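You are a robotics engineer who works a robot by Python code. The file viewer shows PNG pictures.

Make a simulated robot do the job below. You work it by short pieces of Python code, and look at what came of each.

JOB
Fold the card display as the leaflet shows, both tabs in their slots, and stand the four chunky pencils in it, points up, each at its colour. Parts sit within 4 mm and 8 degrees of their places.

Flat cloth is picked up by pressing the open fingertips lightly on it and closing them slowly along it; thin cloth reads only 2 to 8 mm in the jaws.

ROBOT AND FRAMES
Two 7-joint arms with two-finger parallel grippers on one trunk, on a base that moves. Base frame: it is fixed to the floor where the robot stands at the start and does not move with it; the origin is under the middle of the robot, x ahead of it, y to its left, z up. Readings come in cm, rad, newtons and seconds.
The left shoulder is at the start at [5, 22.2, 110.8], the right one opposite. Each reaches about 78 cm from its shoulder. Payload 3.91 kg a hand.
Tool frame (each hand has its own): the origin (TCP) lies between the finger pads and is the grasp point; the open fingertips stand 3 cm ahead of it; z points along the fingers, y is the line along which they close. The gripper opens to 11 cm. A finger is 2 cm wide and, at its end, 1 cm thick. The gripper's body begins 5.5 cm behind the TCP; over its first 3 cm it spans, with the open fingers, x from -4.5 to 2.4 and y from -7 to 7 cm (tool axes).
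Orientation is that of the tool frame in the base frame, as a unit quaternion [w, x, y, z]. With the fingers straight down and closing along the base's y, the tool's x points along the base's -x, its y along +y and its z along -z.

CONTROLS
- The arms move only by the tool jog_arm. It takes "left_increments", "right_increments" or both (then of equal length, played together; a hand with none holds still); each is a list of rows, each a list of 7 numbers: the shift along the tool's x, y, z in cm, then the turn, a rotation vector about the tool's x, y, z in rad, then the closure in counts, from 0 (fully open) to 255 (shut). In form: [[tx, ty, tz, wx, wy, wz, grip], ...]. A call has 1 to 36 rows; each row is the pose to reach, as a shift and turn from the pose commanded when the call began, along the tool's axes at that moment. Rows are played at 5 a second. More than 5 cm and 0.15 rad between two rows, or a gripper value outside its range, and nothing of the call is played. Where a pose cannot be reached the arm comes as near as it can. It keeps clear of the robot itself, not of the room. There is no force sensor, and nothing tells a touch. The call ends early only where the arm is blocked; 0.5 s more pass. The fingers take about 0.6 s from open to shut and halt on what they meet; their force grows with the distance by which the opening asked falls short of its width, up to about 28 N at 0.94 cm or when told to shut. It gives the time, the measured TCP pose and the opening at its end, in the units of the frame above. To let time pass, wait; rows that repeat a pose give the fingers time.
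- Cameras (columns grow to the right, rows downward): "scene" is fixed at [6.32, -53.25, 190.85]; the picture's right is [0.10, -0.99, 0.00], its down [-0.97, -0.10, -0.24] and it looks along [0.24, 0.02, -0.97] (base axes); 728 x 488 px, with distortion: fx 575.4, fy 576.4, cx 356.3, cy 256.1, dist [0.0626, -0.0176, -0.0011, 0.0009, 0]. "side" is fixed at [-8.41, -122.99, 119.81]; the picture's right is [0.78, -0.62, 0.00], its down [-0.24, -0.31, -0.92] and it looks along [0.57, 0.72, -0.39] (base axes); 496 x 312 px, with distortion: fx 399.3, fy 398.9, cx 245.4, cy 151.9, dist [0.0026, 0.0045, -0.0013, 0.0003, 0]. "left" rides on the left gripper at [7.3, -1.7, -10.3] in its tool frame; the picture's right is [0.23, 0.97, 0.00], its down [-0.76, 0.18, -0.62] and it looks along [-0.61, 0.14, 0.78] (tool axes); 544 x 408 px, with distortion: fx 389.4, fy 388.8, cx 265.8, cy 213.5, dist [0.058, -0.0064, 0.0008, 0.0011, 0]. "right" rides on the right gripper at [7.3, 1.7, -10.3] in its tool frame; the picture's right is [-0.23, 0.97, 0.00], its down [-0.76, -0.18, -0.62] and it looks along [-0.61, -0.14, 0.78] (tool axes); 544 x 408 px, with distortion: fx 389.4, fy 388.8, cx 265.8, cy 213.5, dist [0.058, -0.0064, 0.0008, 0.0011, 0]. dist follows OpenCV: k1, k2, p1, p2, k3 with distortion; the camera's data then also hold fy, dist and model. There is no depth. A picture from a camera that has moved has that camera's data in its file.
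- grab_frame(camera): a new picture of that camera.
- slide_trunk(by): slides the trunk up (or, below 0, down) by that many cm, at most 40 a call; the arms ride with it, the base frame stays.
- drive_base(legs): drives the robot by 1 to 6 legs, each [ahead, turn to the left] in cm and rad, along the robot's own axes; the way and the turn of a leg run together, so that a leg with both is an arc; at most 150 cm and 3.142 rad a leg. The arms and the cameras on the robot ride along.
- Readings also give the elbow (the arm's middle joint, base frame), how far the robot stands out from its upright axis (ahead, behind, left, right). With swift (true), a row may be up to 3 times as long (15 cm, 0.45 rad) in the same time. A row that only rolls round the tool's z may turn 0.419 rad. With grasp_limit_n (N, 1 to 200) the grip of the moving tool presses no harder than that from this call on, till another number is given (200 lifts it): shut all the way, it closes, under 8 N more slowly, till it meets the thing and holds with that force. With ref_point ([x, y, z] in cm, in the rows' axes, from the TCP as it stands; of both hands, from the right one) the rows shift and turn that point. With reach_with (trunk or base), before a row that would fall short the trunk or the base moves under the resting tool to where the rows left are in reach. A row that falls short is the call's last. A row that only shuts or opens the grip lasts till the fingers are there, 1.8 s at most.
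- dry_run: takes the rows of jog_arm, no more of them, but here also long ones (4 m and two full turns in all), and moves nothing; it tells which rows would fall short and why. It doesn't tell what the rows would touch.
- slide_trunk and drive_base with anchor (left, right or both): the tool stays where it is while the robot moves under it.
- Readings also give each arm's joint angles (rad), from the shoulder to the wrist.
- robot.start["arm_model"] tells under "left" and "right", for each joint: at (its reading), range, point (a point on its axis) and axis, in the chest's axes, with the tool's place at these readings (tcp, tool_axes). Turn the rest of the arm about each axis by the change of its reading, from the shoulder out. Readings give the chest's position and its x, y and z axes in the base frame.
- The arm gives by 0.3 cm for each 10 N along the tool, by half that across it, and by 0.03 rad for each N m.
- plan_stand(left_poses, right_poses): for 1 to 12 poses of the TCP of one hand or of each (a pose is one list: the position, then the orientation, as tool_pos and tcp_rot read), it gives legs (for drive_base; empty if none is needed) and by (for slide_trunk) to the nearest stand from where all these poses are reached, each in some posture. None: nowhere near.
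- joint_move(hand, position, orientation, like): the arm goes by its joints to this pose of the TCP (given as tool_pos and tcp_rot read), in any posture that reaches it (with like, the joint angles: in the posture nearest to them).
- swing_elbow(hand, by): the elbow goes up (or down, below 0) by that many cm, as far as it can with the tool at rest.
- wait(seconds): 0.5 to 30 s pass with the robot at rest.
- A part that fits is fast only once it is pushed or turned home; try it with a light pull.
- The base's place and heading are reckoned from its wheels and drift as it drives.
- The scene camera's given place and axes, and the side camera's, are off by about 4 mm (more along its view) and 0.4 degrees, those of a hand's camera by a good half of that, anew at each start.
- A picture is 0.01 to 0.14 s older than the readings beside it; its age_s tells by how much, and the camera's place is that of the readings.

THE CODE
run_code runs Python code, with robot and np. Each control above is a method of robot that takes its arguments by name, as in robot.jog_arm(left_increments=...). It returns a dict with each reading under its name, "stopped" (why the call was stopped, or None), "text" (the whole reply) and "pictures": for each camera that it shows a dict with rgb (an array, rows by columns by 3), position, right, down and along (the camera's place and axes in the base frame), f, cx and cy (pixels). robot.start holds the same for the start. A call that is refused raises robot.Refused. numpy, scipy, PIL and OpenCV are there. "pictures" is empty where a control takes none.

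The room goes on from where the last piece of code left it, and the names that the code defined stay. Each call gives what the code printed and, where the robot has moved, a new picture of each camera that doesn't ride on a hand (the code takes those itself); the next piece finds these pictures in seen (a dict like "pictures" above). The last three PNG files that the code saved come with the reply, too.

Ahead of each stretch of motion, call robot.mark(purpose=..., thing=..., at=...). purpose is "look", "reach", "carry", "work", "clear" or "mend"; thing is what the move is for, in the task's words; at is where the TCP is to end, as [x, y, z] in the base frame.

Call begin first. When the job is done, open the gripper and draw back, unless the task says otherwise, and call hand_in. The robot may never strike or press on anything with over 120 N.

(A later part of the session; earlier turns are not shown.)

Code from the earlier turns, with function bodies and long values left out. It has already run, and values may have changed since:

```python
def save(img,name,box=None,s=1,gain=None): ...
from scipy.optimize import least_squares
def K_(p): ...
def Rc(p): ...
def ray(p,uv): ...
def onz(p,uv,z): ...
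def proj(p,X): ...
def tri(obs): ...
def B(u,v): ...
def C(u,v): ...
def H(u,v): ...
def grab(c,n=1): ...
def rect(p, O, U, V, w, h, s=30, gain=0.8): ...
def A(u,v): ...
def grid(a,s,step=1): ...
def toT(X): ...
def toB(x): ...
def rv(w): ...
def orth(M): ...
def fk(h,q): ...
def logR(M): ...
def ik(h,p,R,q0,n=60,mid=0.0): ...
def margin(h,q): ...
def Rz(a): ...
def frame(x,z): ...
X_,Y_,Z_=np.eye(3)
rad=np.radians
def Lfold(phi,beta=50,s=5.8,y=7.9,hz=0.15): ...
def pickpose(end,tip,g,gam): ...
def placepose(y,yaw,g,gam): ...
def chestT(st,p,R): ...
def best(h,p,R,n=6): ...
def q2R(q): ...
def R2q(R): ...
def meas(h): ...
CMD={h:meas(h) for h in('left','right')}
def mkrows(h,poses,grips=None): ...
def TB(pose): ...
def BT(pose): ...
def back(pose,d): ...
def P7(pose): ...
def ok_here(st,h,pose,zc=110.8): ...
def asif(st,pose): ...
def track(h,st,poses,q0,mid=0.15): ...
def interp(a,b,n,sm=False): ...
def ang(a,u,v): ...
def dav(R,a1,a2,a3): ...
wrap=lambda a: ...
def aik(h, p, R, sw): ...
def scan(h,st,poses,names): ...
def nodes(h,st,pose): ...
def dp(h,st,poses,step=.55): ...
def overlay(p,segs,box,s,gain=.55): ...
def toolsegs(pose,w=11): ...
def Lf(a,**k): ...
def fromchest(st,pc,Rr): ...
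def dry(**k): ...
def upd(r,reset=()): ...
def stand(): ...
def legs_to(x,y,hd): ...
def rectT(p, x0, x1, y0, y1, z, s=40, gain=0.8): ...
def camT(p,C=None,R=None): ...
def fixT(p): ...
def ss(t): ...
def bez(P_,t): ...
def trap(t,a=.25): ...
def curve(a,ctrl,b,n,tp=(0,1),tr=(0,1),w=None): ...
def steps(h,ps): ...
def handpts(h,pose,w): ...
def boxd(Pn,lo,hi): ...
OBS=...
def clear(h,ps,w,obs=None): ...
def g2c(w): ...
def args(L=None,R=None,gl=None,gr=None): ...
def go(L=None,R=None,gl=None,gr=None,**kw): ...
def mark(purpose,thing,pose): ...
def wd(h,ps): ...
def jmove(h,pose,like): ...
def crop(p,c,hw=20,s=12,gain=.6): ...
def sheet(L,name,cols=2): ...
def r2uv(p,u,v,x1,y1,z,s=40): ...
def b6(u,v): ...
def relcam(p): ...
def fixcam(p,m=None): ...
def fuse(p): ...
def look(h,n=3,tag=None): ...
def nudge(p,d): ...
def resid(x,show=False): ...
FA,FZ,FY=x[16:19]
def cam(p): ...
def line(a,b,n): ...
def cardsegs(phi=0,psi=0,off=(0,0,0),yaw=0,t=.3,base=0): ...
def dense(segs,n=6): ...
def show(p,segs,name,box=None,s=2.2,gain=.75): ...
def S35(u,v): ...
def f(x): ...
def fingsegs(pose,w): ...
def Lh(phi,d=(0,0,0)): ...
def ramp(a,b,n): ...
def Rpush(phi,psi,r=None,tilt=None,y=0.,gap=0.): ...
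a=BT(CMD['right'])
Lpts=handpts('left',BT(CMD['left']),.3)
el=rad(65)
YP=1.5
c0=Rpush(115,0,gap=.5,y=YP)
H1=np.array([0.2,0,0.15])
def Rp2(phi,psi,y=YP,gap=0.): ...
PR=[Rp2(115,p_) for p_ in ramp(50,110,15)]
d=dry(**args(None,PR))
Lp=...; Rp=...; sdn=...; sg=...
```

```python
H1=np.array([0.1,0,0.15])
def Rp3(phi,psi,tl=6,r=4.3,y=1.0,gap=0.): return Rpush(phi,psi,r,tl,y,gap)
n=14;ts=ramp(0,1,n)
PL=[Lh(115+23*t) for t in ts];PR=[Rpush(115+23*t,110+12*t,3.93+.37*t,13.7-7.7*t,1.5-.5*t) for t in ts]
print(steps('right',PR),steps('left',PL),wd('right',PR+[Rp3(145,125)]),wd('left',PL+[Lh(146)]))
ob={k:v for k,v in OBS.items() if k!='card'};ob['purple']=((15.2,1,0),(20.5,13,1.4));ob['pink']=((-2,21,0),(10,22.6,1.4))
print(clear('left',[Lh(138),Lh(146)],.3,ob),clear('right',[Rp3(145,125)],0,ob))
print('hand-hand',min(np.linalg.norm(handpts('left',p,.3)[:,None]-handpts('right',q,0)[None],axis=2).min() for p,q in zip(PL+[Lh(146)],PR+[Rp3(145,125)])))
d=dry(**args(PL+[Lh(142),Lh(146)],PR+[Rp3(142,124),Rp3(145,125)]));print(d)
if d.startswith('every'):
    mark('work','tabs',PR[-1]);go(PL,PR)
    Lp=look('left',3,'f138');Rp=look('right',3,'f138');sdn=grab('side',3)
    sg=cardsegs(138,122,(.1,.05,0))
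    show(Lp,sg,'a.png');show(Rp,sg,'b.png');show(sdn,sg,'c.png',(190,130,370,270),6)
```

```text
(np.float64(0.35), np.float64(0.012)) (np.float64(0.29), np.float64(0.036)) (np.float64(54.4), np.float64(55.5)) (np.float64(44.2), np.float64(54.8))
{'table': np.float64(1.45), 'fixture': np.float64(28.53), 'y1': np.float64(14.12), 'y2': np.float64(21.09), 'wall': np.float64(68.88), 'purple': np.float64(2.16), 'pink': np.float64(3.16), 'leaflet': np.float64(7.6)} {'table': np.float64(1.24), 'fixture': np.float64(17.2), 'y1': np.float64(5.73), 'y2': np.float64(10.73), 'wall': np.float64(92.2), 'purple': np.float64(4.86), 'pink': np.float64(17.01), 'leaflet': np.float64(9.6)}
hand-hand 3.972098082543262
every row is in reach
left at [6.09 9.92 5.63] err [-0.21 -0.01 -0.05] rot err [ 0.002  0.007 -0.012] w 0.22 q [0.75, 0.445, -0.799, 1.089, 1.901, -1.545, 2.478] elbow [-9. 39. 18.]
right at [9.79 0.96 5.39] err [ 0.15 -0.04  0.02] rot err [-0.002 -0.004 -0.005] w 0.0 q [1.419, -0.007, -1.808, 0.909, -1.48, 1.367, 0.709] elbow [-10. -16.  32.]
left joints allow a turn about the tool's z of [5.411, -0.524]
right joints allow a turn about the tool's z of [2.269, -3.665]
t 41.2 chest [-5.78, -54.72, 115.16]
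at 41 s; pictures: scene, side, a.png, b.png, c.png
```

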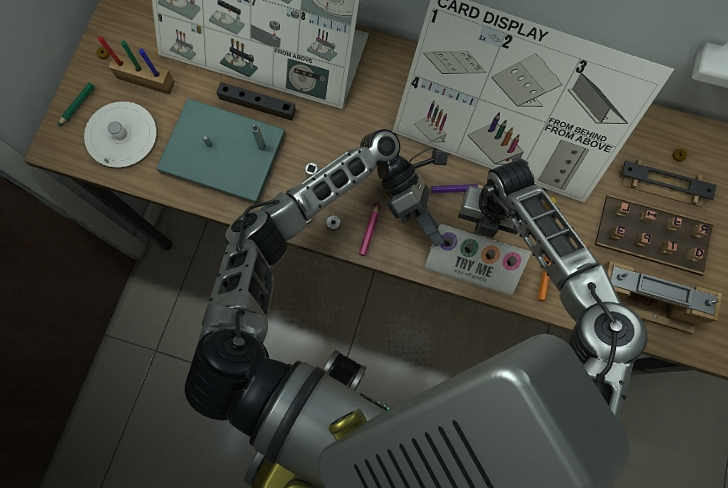

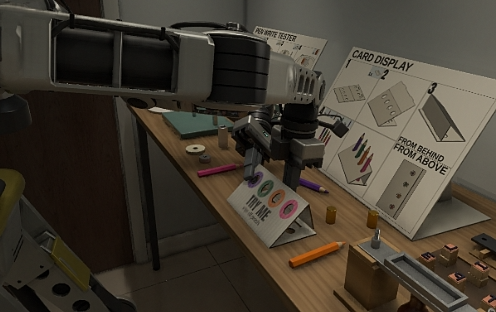

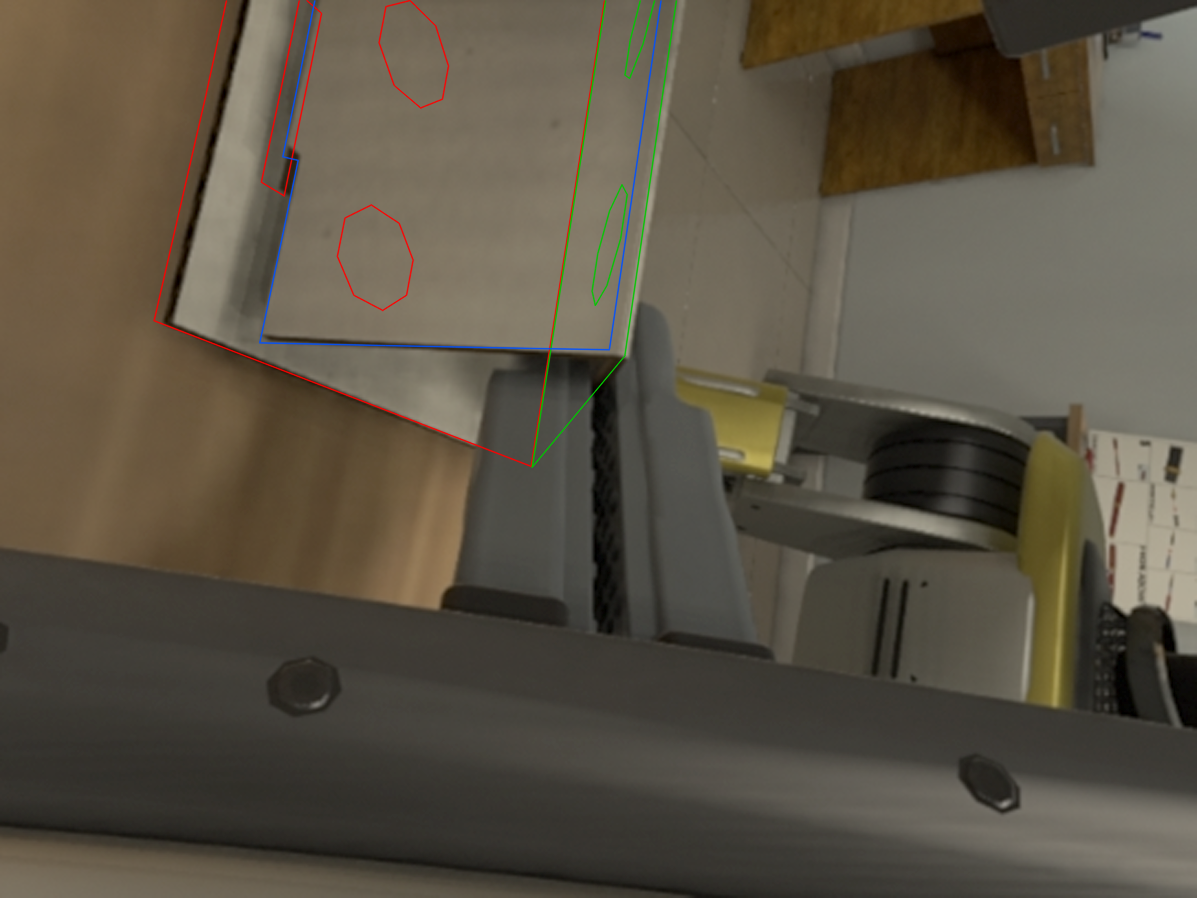

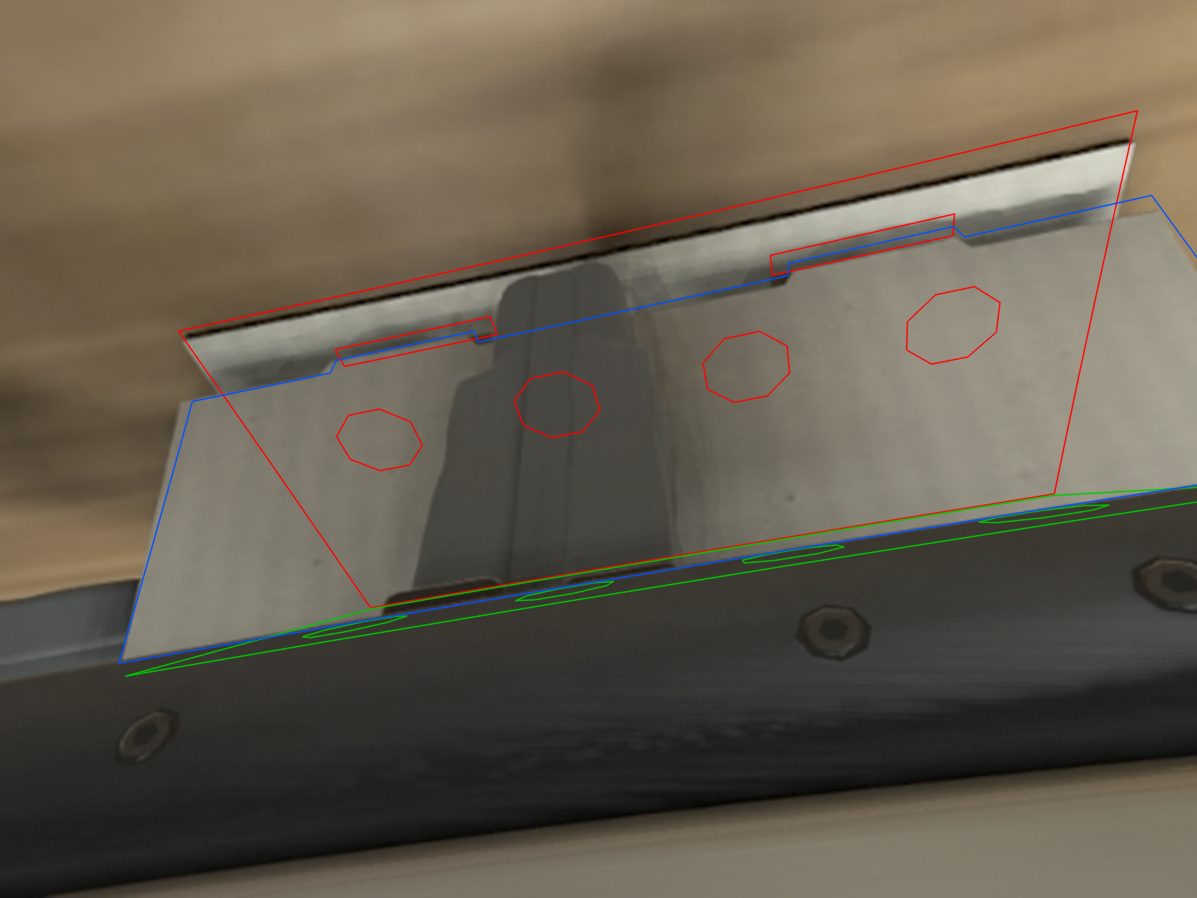

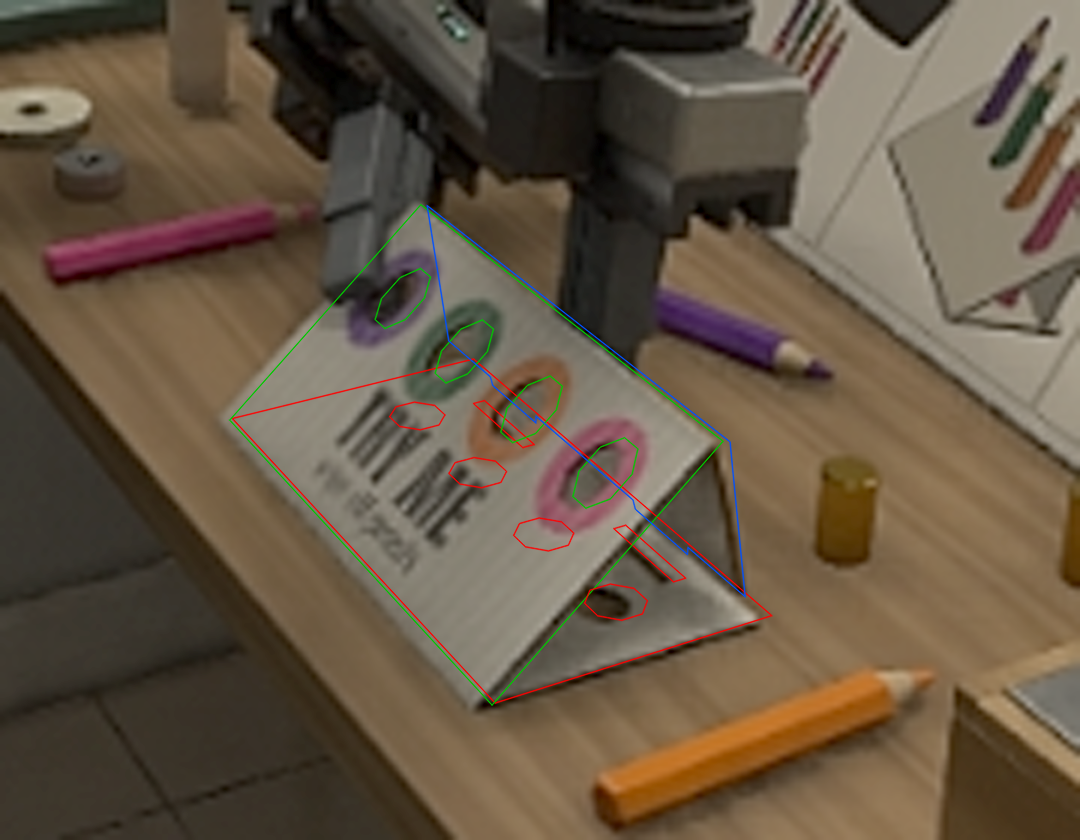

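```python
sheet([crop(Rp,(105,168),35,9,.8),crop(Rp,(180,160),45,7,.8),crop(Rp,(395,115),45,7,.8),crop(Rp,(498,85),35,9,.8)],'a.png')
sheet([crop(Lp,(100,145),35,9,.8),crop(Lp,(130,55),45,7,.8),crop(Lp,(265,165),35,9,.8),crop(Rp,(65,290),35,9,.8)],'b.png')
```

```text
at 41 s; pictures: a.png, b.png
```

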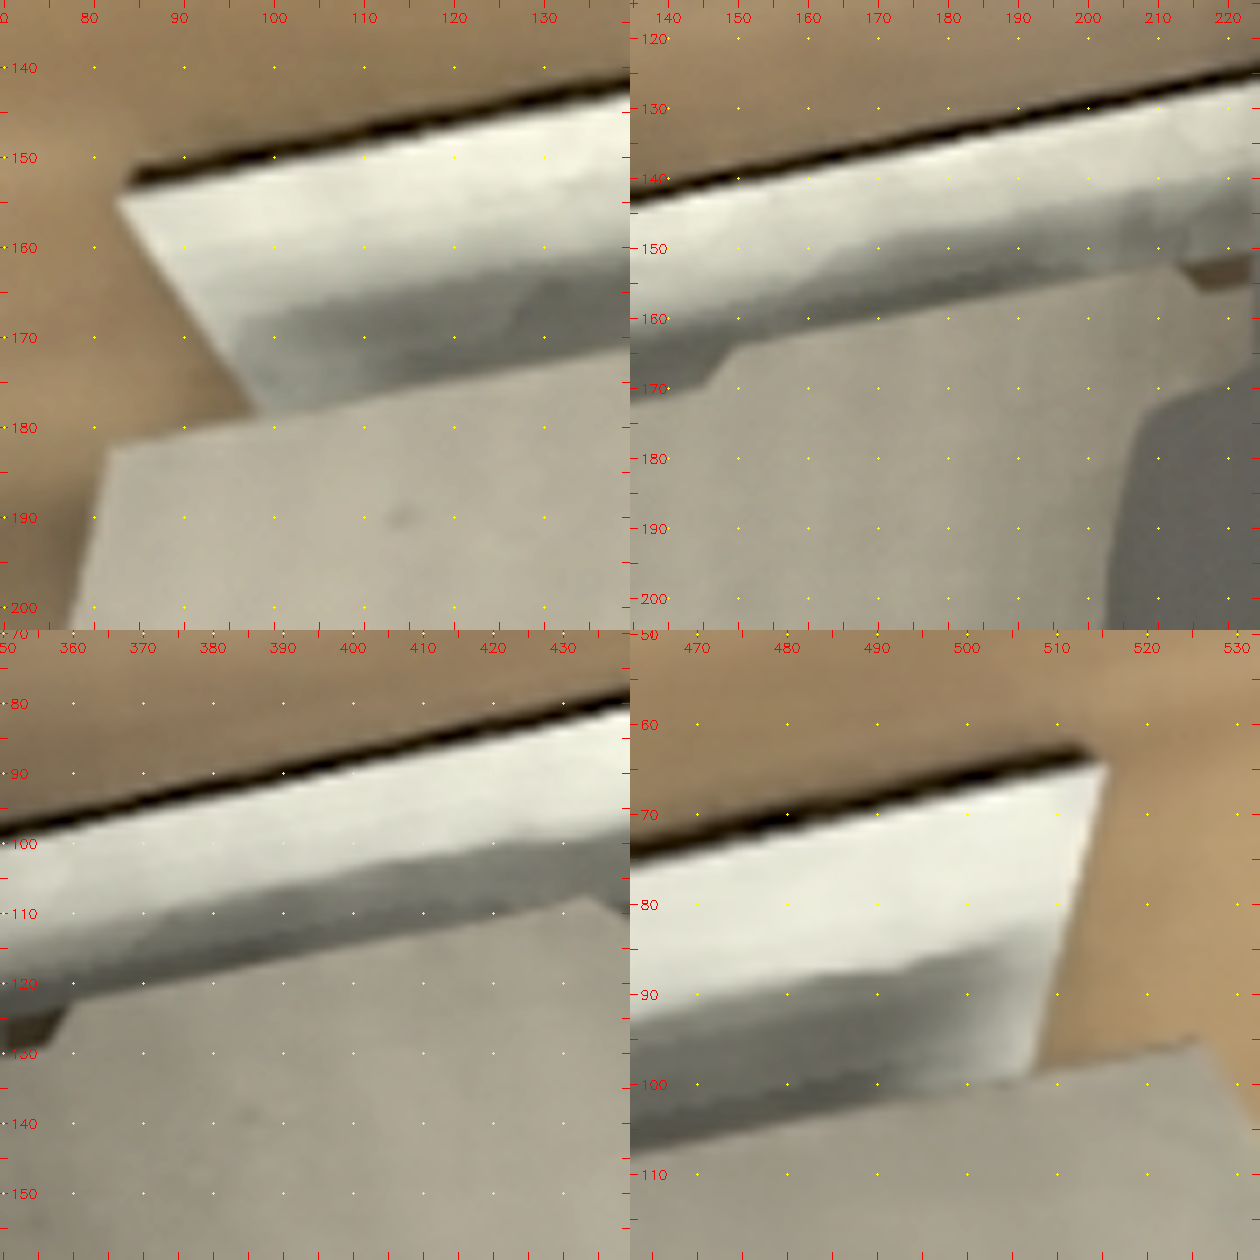

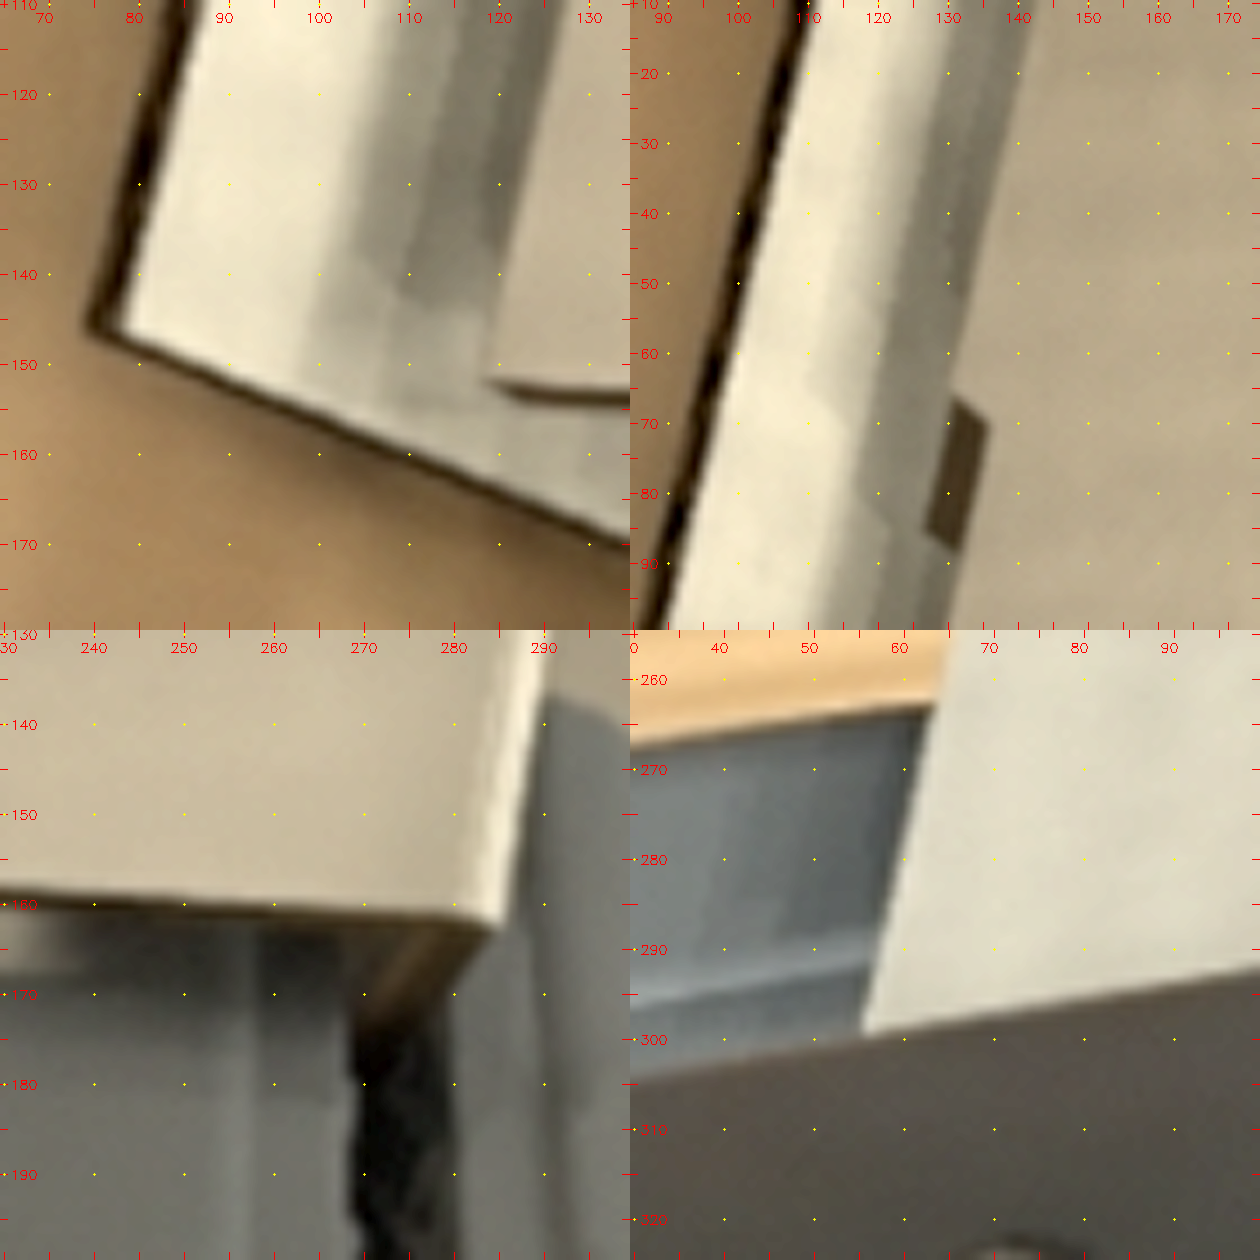

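```python
DIM=dict(base=9.57,slope=9.95,sh=5.63,tab=5.95,slot=8.395)
def cardpts(v,dim=DIM,t=.3):
    x_,y_,z_,yaw,roll,pit,phi,psi=v;Rw=Rz(yaw)@rv(X_*roll)@rv(Y_*pit);o=np.array([x_,y_,z_+t/2])
    f=rad(phi);g=rad(phi+psi);d1=np.array([-np.cos(f),0,np.sin(f)]);n1=np.array([np.sin(f),0,np.cos(f)]);d2=np.array([-np.cos(g),0,np.sin(g)]);n2=np.array([np.sin(g),0,np.cos(g)]);h1=dim['slope']*d1
    def W(kind,a,y,side=1):
        p={'b':a*X_+side*Z_*t/2,'s':a*d1-side*n1*t/2,'k':h1+a*d2-side*n2*t/2}[kind]+y*Y_
        return o+Rw@p
    return W
def named(W,dim):
    return dict(cL=W('b',dim['base'],9),cR=W('b',dim['base'],-9),shL=W('k',dim['sh'],9),shR=W('k',dim['sh'],-9),tLo=W('k',dim['tab'],5.93),tLi=W('k',dim['tab'],3.07),tRi=W('k',dim['tab'],-3.07),tRo=W('k',dim['tab'],-5.93),
      slL=W('b',dim['slot'],6.18),slLi=W('b',dim['slot'],2.82),slR=W('b',dim['slot'],-6.18),slRi=W('b',dim['slot'],-2.82),rL=W('k',-.1,9),rR=W('k',-.1,-9),fL=W('s',-.05,9),fR=W('s',-.05,-9),
      **{'e%d'%(i+1):W('s',7.08,y) for i,y in enumerate((6.3,2.1,-2.1,-6.3))},**{'h%d'%(i+1):W('b',5.79,y) for i,y in enumerate((6.3,2.1,-2.1,-6.3))})
def fitcard(views,v0,sig=(1,1,.15,.05,.01,.02,5,10),verbose=True):
    nv=len(views)
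    def f(x,sh=False):
        dim={k:DIM[k]+d for k,d in zip(DIM,x[8:13])};W=cardpts(x[:8],dim);Nn=named(W,dim);r=[]
        for (p,o,lines),d in zip(views,x[13:].reshape(nv,6)):
            q=cam(p);q=dict(q);q['position']=q['position']+d[:3]
            for k in('right','down','along'):q[k]=rv(d[3:])@q[k]
            e=proj(q,[Nn[k] for k in o])-np.array(list(o.values()));r+=list(e.ravel()/.6)
            el=[]
            for (k1,k2),uv in lines:
                ln=proj(q,np.linspace(Nn[k1],Nn[k2],12));i=min(10,np.linalg.norm(ln-uv,axis=1).argmin());t_=ln[i+1]-ln[i];t_/=np.linalg.norm(t_);w_=np.array(uv)-ln[i];el.append(t_[0]*w_[1]-t_[1]*w_[0])
            r+=list(np.array(el)/.6);r+=list(d/(np.array([.1,.1,.07,.003,.003,.003]) if 'hand' in p else np.array([.4,.4,.4,.003,.003,.003])))
            if sh:print(dict(zip(o,e.round(1).tolist())),np.round(el,1),d.round(3))
        return np.r_[r,(x[:8]-v0)/np.array(sig),x[8:13]/.04]
    so=least_squares(f,np.r_[v0,np.zeros(5+6*nv)]);x=so.x
    if verbose:f(x,True)
    dim={k:DIM[k]+d for k,d in zip(DIM,x[8:13])};Nn=named(cardpts(x[:8],dim),dim);cov=np.linalg.inv(so.jac.T@so.jac)
    print('v',x[:8].round(3),'sd',np.sqrt(np.diag(cov))[:8].round(3),'ddim',x[8:13].round(2))
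    print('tab outer edge minus slot far edge',(Nn['tLo']-Nn['slL']).round(3),(Nn['tRo']-Nn['slR']).round(3),'ridge',Nn['rL'].round(2),Nn['rR'].round(2))
    return x[:8],Nn
oR=dict(cL=(82.3,154.3),cR=(515.7,64.3),shL=(81.7,182.3),shR=(526.3,95.2),tLo=(149,164),tLi=(212,152.2),tRi=(359.5,122.7),tRo=(433.5,107.4))
oL=dict(cL=(78.2,146.3),shL=(118.2,151.7),tLo=(130.8,66),slL=(126.7,85.3),rL=(283,161.3))
v,Nn=fitcard([(Rp,oR,[(('slL','slR'),(220,151.2)),(('slL','slR'),(355,123.7)),(('shL','rL'),(55.5,299))]),(Lp,oL,[(('cL','cR'),(111,10)),(('rL','rR'),(288,130))])],np.array([0,0,0,0,0,0,138,122.]))
print('R near edge',BT(meas('right'))[0]+BT(meas('right'))[1]@[-FA,0,FZ])
```

```text
{'cL': [0.1, 0.1], 'cR': [-0.3, -0.3], 'shL': [0.5, -0.1], 'shR': [-0.3, -0.2], 'tLo': [0.1, 0.1], 'tLi': [0.3, -0.3], 'tRi': [-0.6, 0.1], 'tRo': [0.8, 0.1]} [ 0.2 -0.5 -0.4] [-0.053 -0.062 -0.088 -0.001  0.001  0.001]
{'cL': [0.1, -0.6], 'shL': [-0.0, 0.0], 'tLo': [-0.7, 0.5], 'slL': [-0.3, -0.1], 'rL': [0.3, 0.1]} [-0.3 -0.4] [ 0.056  0.061  0.076  0.    -0.001 -0.   ]
v [ -0.291   0.108   0.056  -0.013  -0.01    0.002 137.876 117.903] sd [0.084 0.088 0.083 0.003 0.003 0.008 0.238 0.377] ddim [ 0.    0.01 -0.05 -0.06 -0.01]
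tab outer edge minus slot far edge [ 0.588 -0.249  0.858] [0.594 0.251 0.853] ridge [7.35 9.08 6.91] [ 7.12 -8.92  7.09]
R near edge [8.55  0.962 2.61 ]
at 41 s; pictures: none, as the robot has not moved
```

```python
ts=ramp(0,1,7)
PL=[Lh(138+4.5*t) for t in ts];PR=[Rp3(138+4.5*t,122+6.6*min(1,t*1.2)) for t in ts]
mark('work','tabs',PR[-1]);go(PL,PR)
Lp=look('left',3,'f142');Rp=look('right',3,'f142');sdn=grab('side',3)
sheet([crop(Rp,(95,165),35,9,.8),crop(Rp,(180,150),45,7,.8),crop(Rp,(395,110),45,7,.8),crop(Rp,(505,80),35,9,.8)],'a.png')
sheet([crop(Lp,(105,145),35,9,.8),crop(Lp,(135,55),45,7,.8),crop(Lp,(265,165),35,9,.8),crop(Rp,(55,290),35,9,.8)],'b.png')
save(sdn['rgb'],'c.png',(215,160,335,260),9,.7)
```

```text
left at [6.57 9.91 5.25] err [-0.14 -0.02  0.06] rot err [ 0.002  0.005 -0.013] w 0.22 q [0.775, 0.403, -0.801, 0.974, 1.925, -1.599, 2.471] elbow [-8. 37. 18.]
right at [9.36 0.94 4.62] err [ 0.04 -0.06 -0.06] rot err [-0.002 -0.004 -0.005] w 0.0 q [1.407, -0.003, -1.815, 0.916, -1.485, 1.354, 0.716] elbow [-11. -16.  32.]
left joints allow a turn about the tool's z of [5.411, -0.524]
right joints allow a turn about the tool's z of [2.269, -3.665]
t 43.0 chest [-5.77, -54.73, 115.16]
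at 43 s; pictures: scene, side, a.png, b.png, c.png
```

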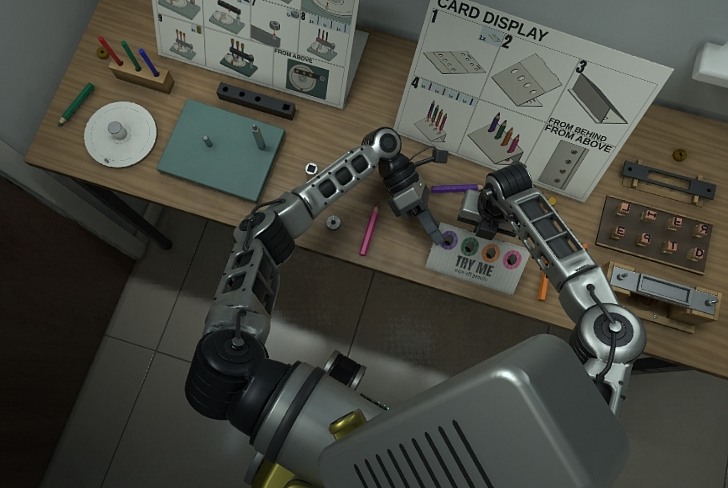

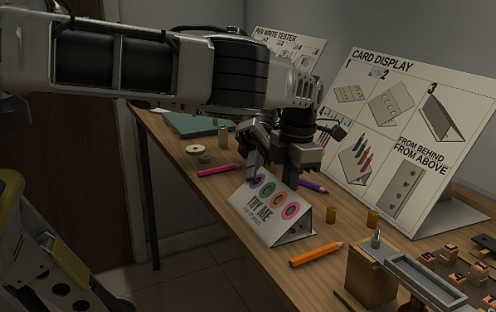

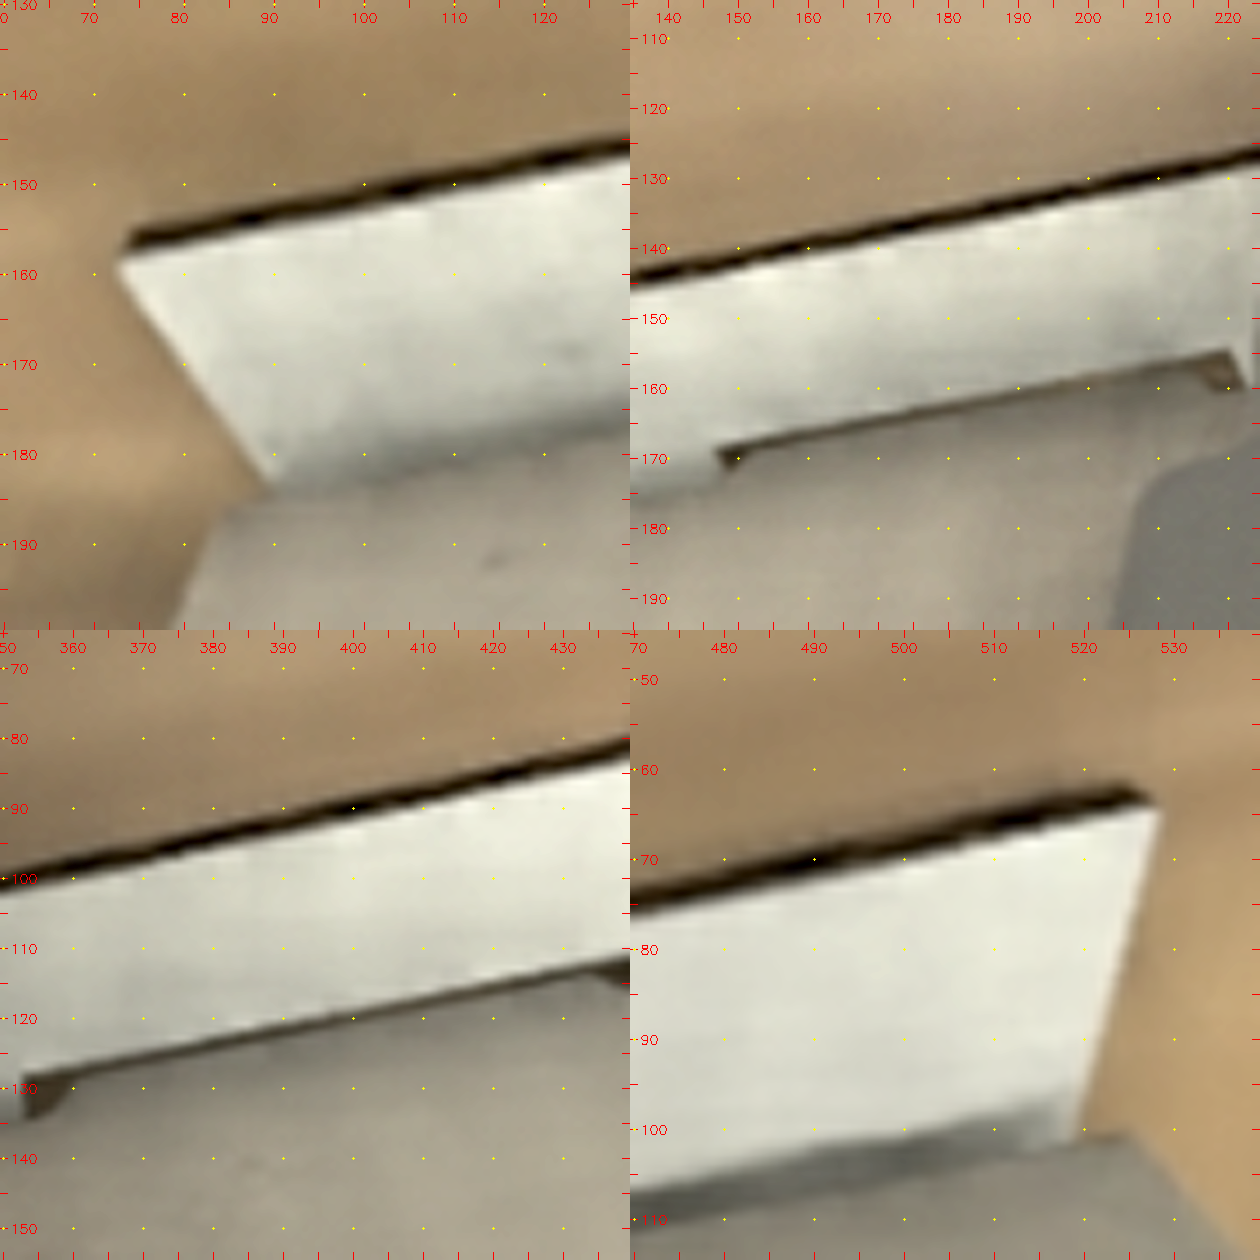

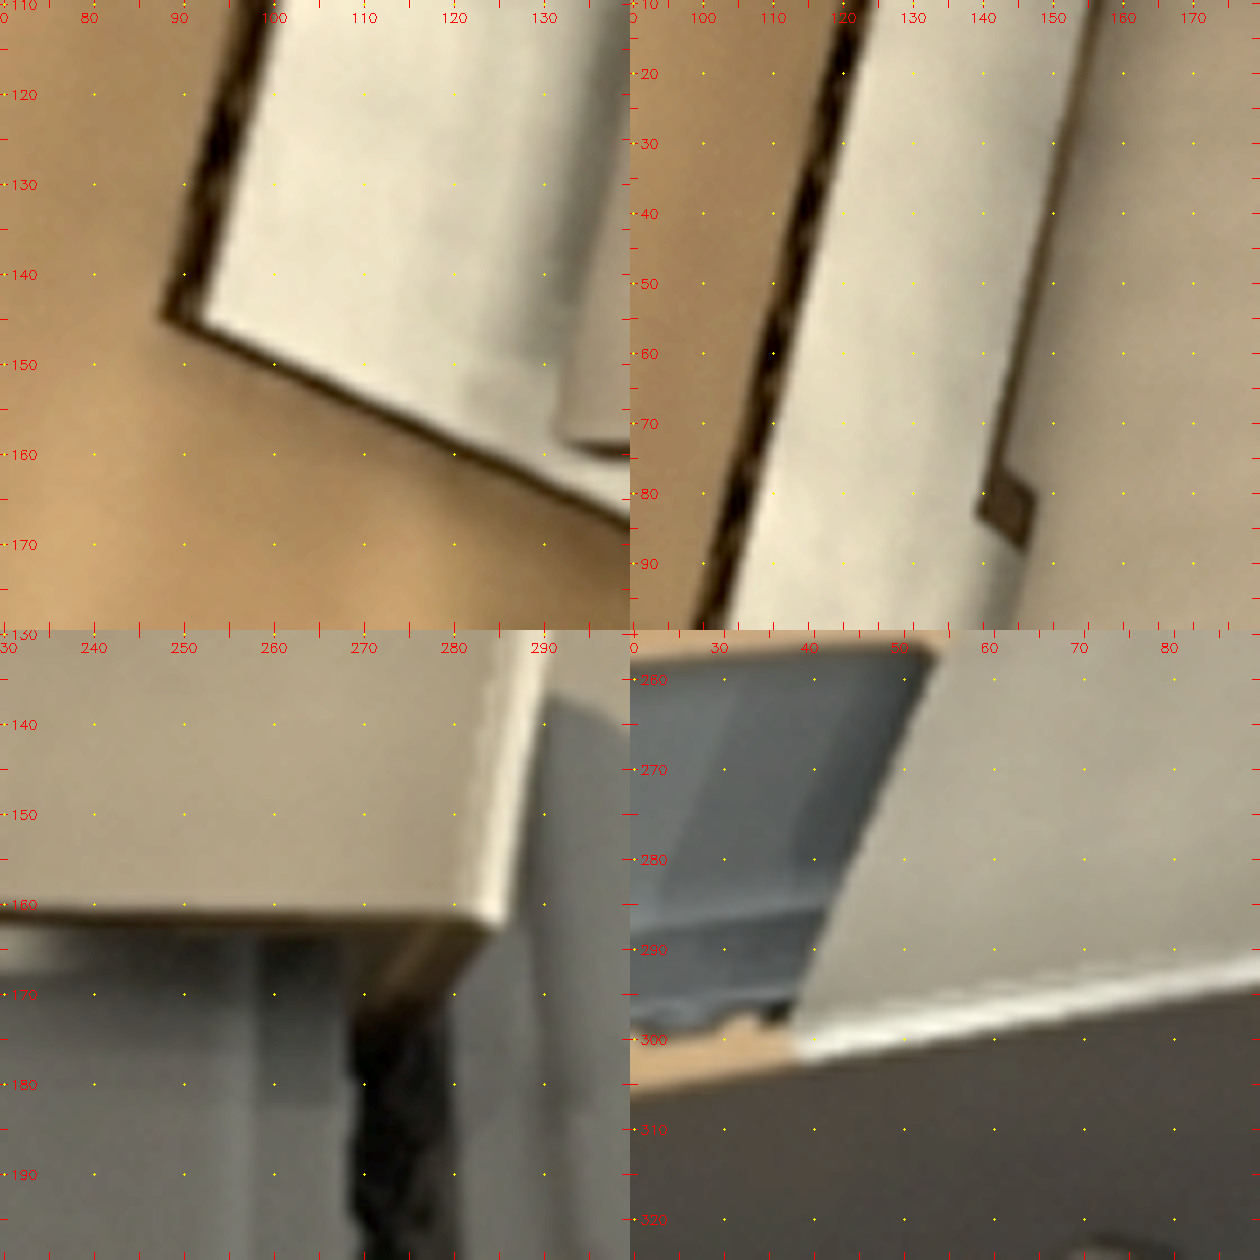

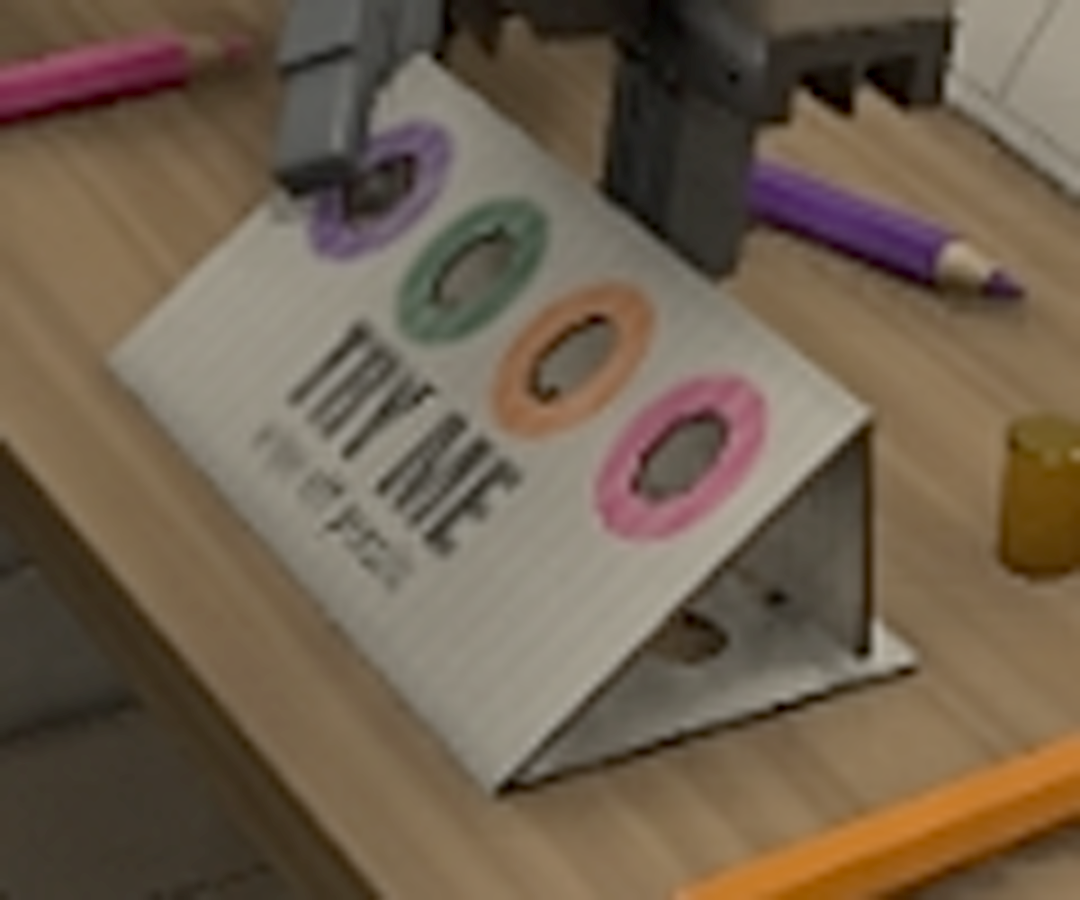

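```python
oR=dict(cL=(72.2,158.6),cR=(528.7,64),shL=(84,186),shR=(525,100.3),tLo=(151.5,169.8),tLi=(215,156.8),tRi=(359.5,128.7),tRo=(432.5,113.8),slL=(146.8,168.8),slLi=(220.3,154.2),slRi=(352.7,128),rL=(37.5,300.5))
oL=dict(cL=(92,145),shL=(131.5,158.3),tLo=(143,76.5),slL=(139,83),rL=(283,161.3))
v,Nn=fitcard([(Rp,oR,[(('slL','slR'),(430,112.3))]),(Lp,oL,[(('cL','cR'),(123.7,10)),(('rL','rR'),(288,130)),(('tLo','tRo'),(157.3,10)),(('slL','slR'),(155,10))])],np.array([-.3,0,0,0,0,0,142,125.]))
print('R near edge',BT(meas('right'))[0]+BT(meas('right'))[1]@[-FA,0,FZ])
```

```text
{'cL': [-0.2, -0.1], 'cR': [-0.6, -0.6], 'shL': [1.1, 0.3], 'shR': [-0.4, 0.2], 'tLo': [0.5, -0.7], 'tLi': [-0.4, 0.3], 'tRi': [-0.2, -0.0], 'tRo': [1.2, -0.1], 'slL': [-0.1, -0.3], 'slLi': [-0.2, 0.2], 'slRi': [-0.0, 0.2], 'rL': [-0.6, 0.2]} [-0.2] [-0.007 -0.045 -0.043 -0.001  0.001  0.002]
{'cL': [0.2, -0.5], 'shL': [-0.5, 0.0], 'tLo': [-0.5, 0.4], 'slL': [-0.3, 0.0], 'rL': [0.3, -0.0]} [-0.6 -0.3  0.1  0.1] [ 0.006  0.044  0.031  0.    -0.001 -0.002]
v [ -0.226   0.077   0.051  -0.014  -0.008  -0.002 142.233 124.526] sd [0.083 0.087 0.083 0.003 0.003 0.008 0.186 0.383] ddim [ 0.01  0.   -0.06 -0.07 -0.01]
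tab outer edge minus slot far edge [-0.036 -0.249  0.08 ] [-0.029  0.251  0.076] ridge [7.9  9.02 6.35] [ 7.65 -8.98  6.49]
R near edge [8.117 0.935 1.84 ]
at 43 s; pictures: none, as the robot has not moved
```

```python
r0=BT(CMD['right'])
dph=[.3,.8,1.4,2.1,2.8,3.4,3.8]
PL=[Lh(142.5+d) for d in dph];PR=[(r0[0]+np.array([.026*d-.045,0,-.15*d]),r0[1]) for d in dph]
mark('work','tabs',PR[-1]);go(PL,PR)
Lp=look('left',3,'f146');Rp=look('right',3,'f146');sdn=grab('side',3)
sheet([crop(Rp,(90,165),35,9,.8),crop(Rp,(180,150),45,7,.8),crop(Rp,(400,110),45,7,.8),crop(Rp,(508,80),35,9,.8)],'a.png')
sheet([crop(Lp,(115,145),35,9,.8),crop(Lp,(145,55),45,7,.8),crop(Lp,(265,165),35,9,.8),crop(Rp,(55,290),35,9,.8)],'b.png')
save(sdn['rgb'],'c.png',(215,160,335,260),9,.7)
```

```text
left at [6.84 9.85 5.17] err [-0.18 -0.08  0.43] rot err [-0.001 -0.002 -0.011] w 0.22 q [0.798, 0.368, -0.801, 0.88, 1.946, -1.642, 2.463] elbow [-8. 36. 18.]
right at [9.57 0.88 4.1 ] err [ 0.2  -0.12 -0.01] rot err [-0.    -0.004 -0.005] w 0.0 q [1.398, -0.007, -1.817, 0.906, -1.489, 1.347, 0.709] elbow [-10. -16.  32.]
left joints allow a turn about the tool's z of [5.411, -0.524]
right joints allow a turn about the tool's z of [2.269, -3.665]
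t 44.6 chest [-5.81, -54.71, 115.17]
at 45 s; pictures: scene, side, a.png, b.png, c.png
```

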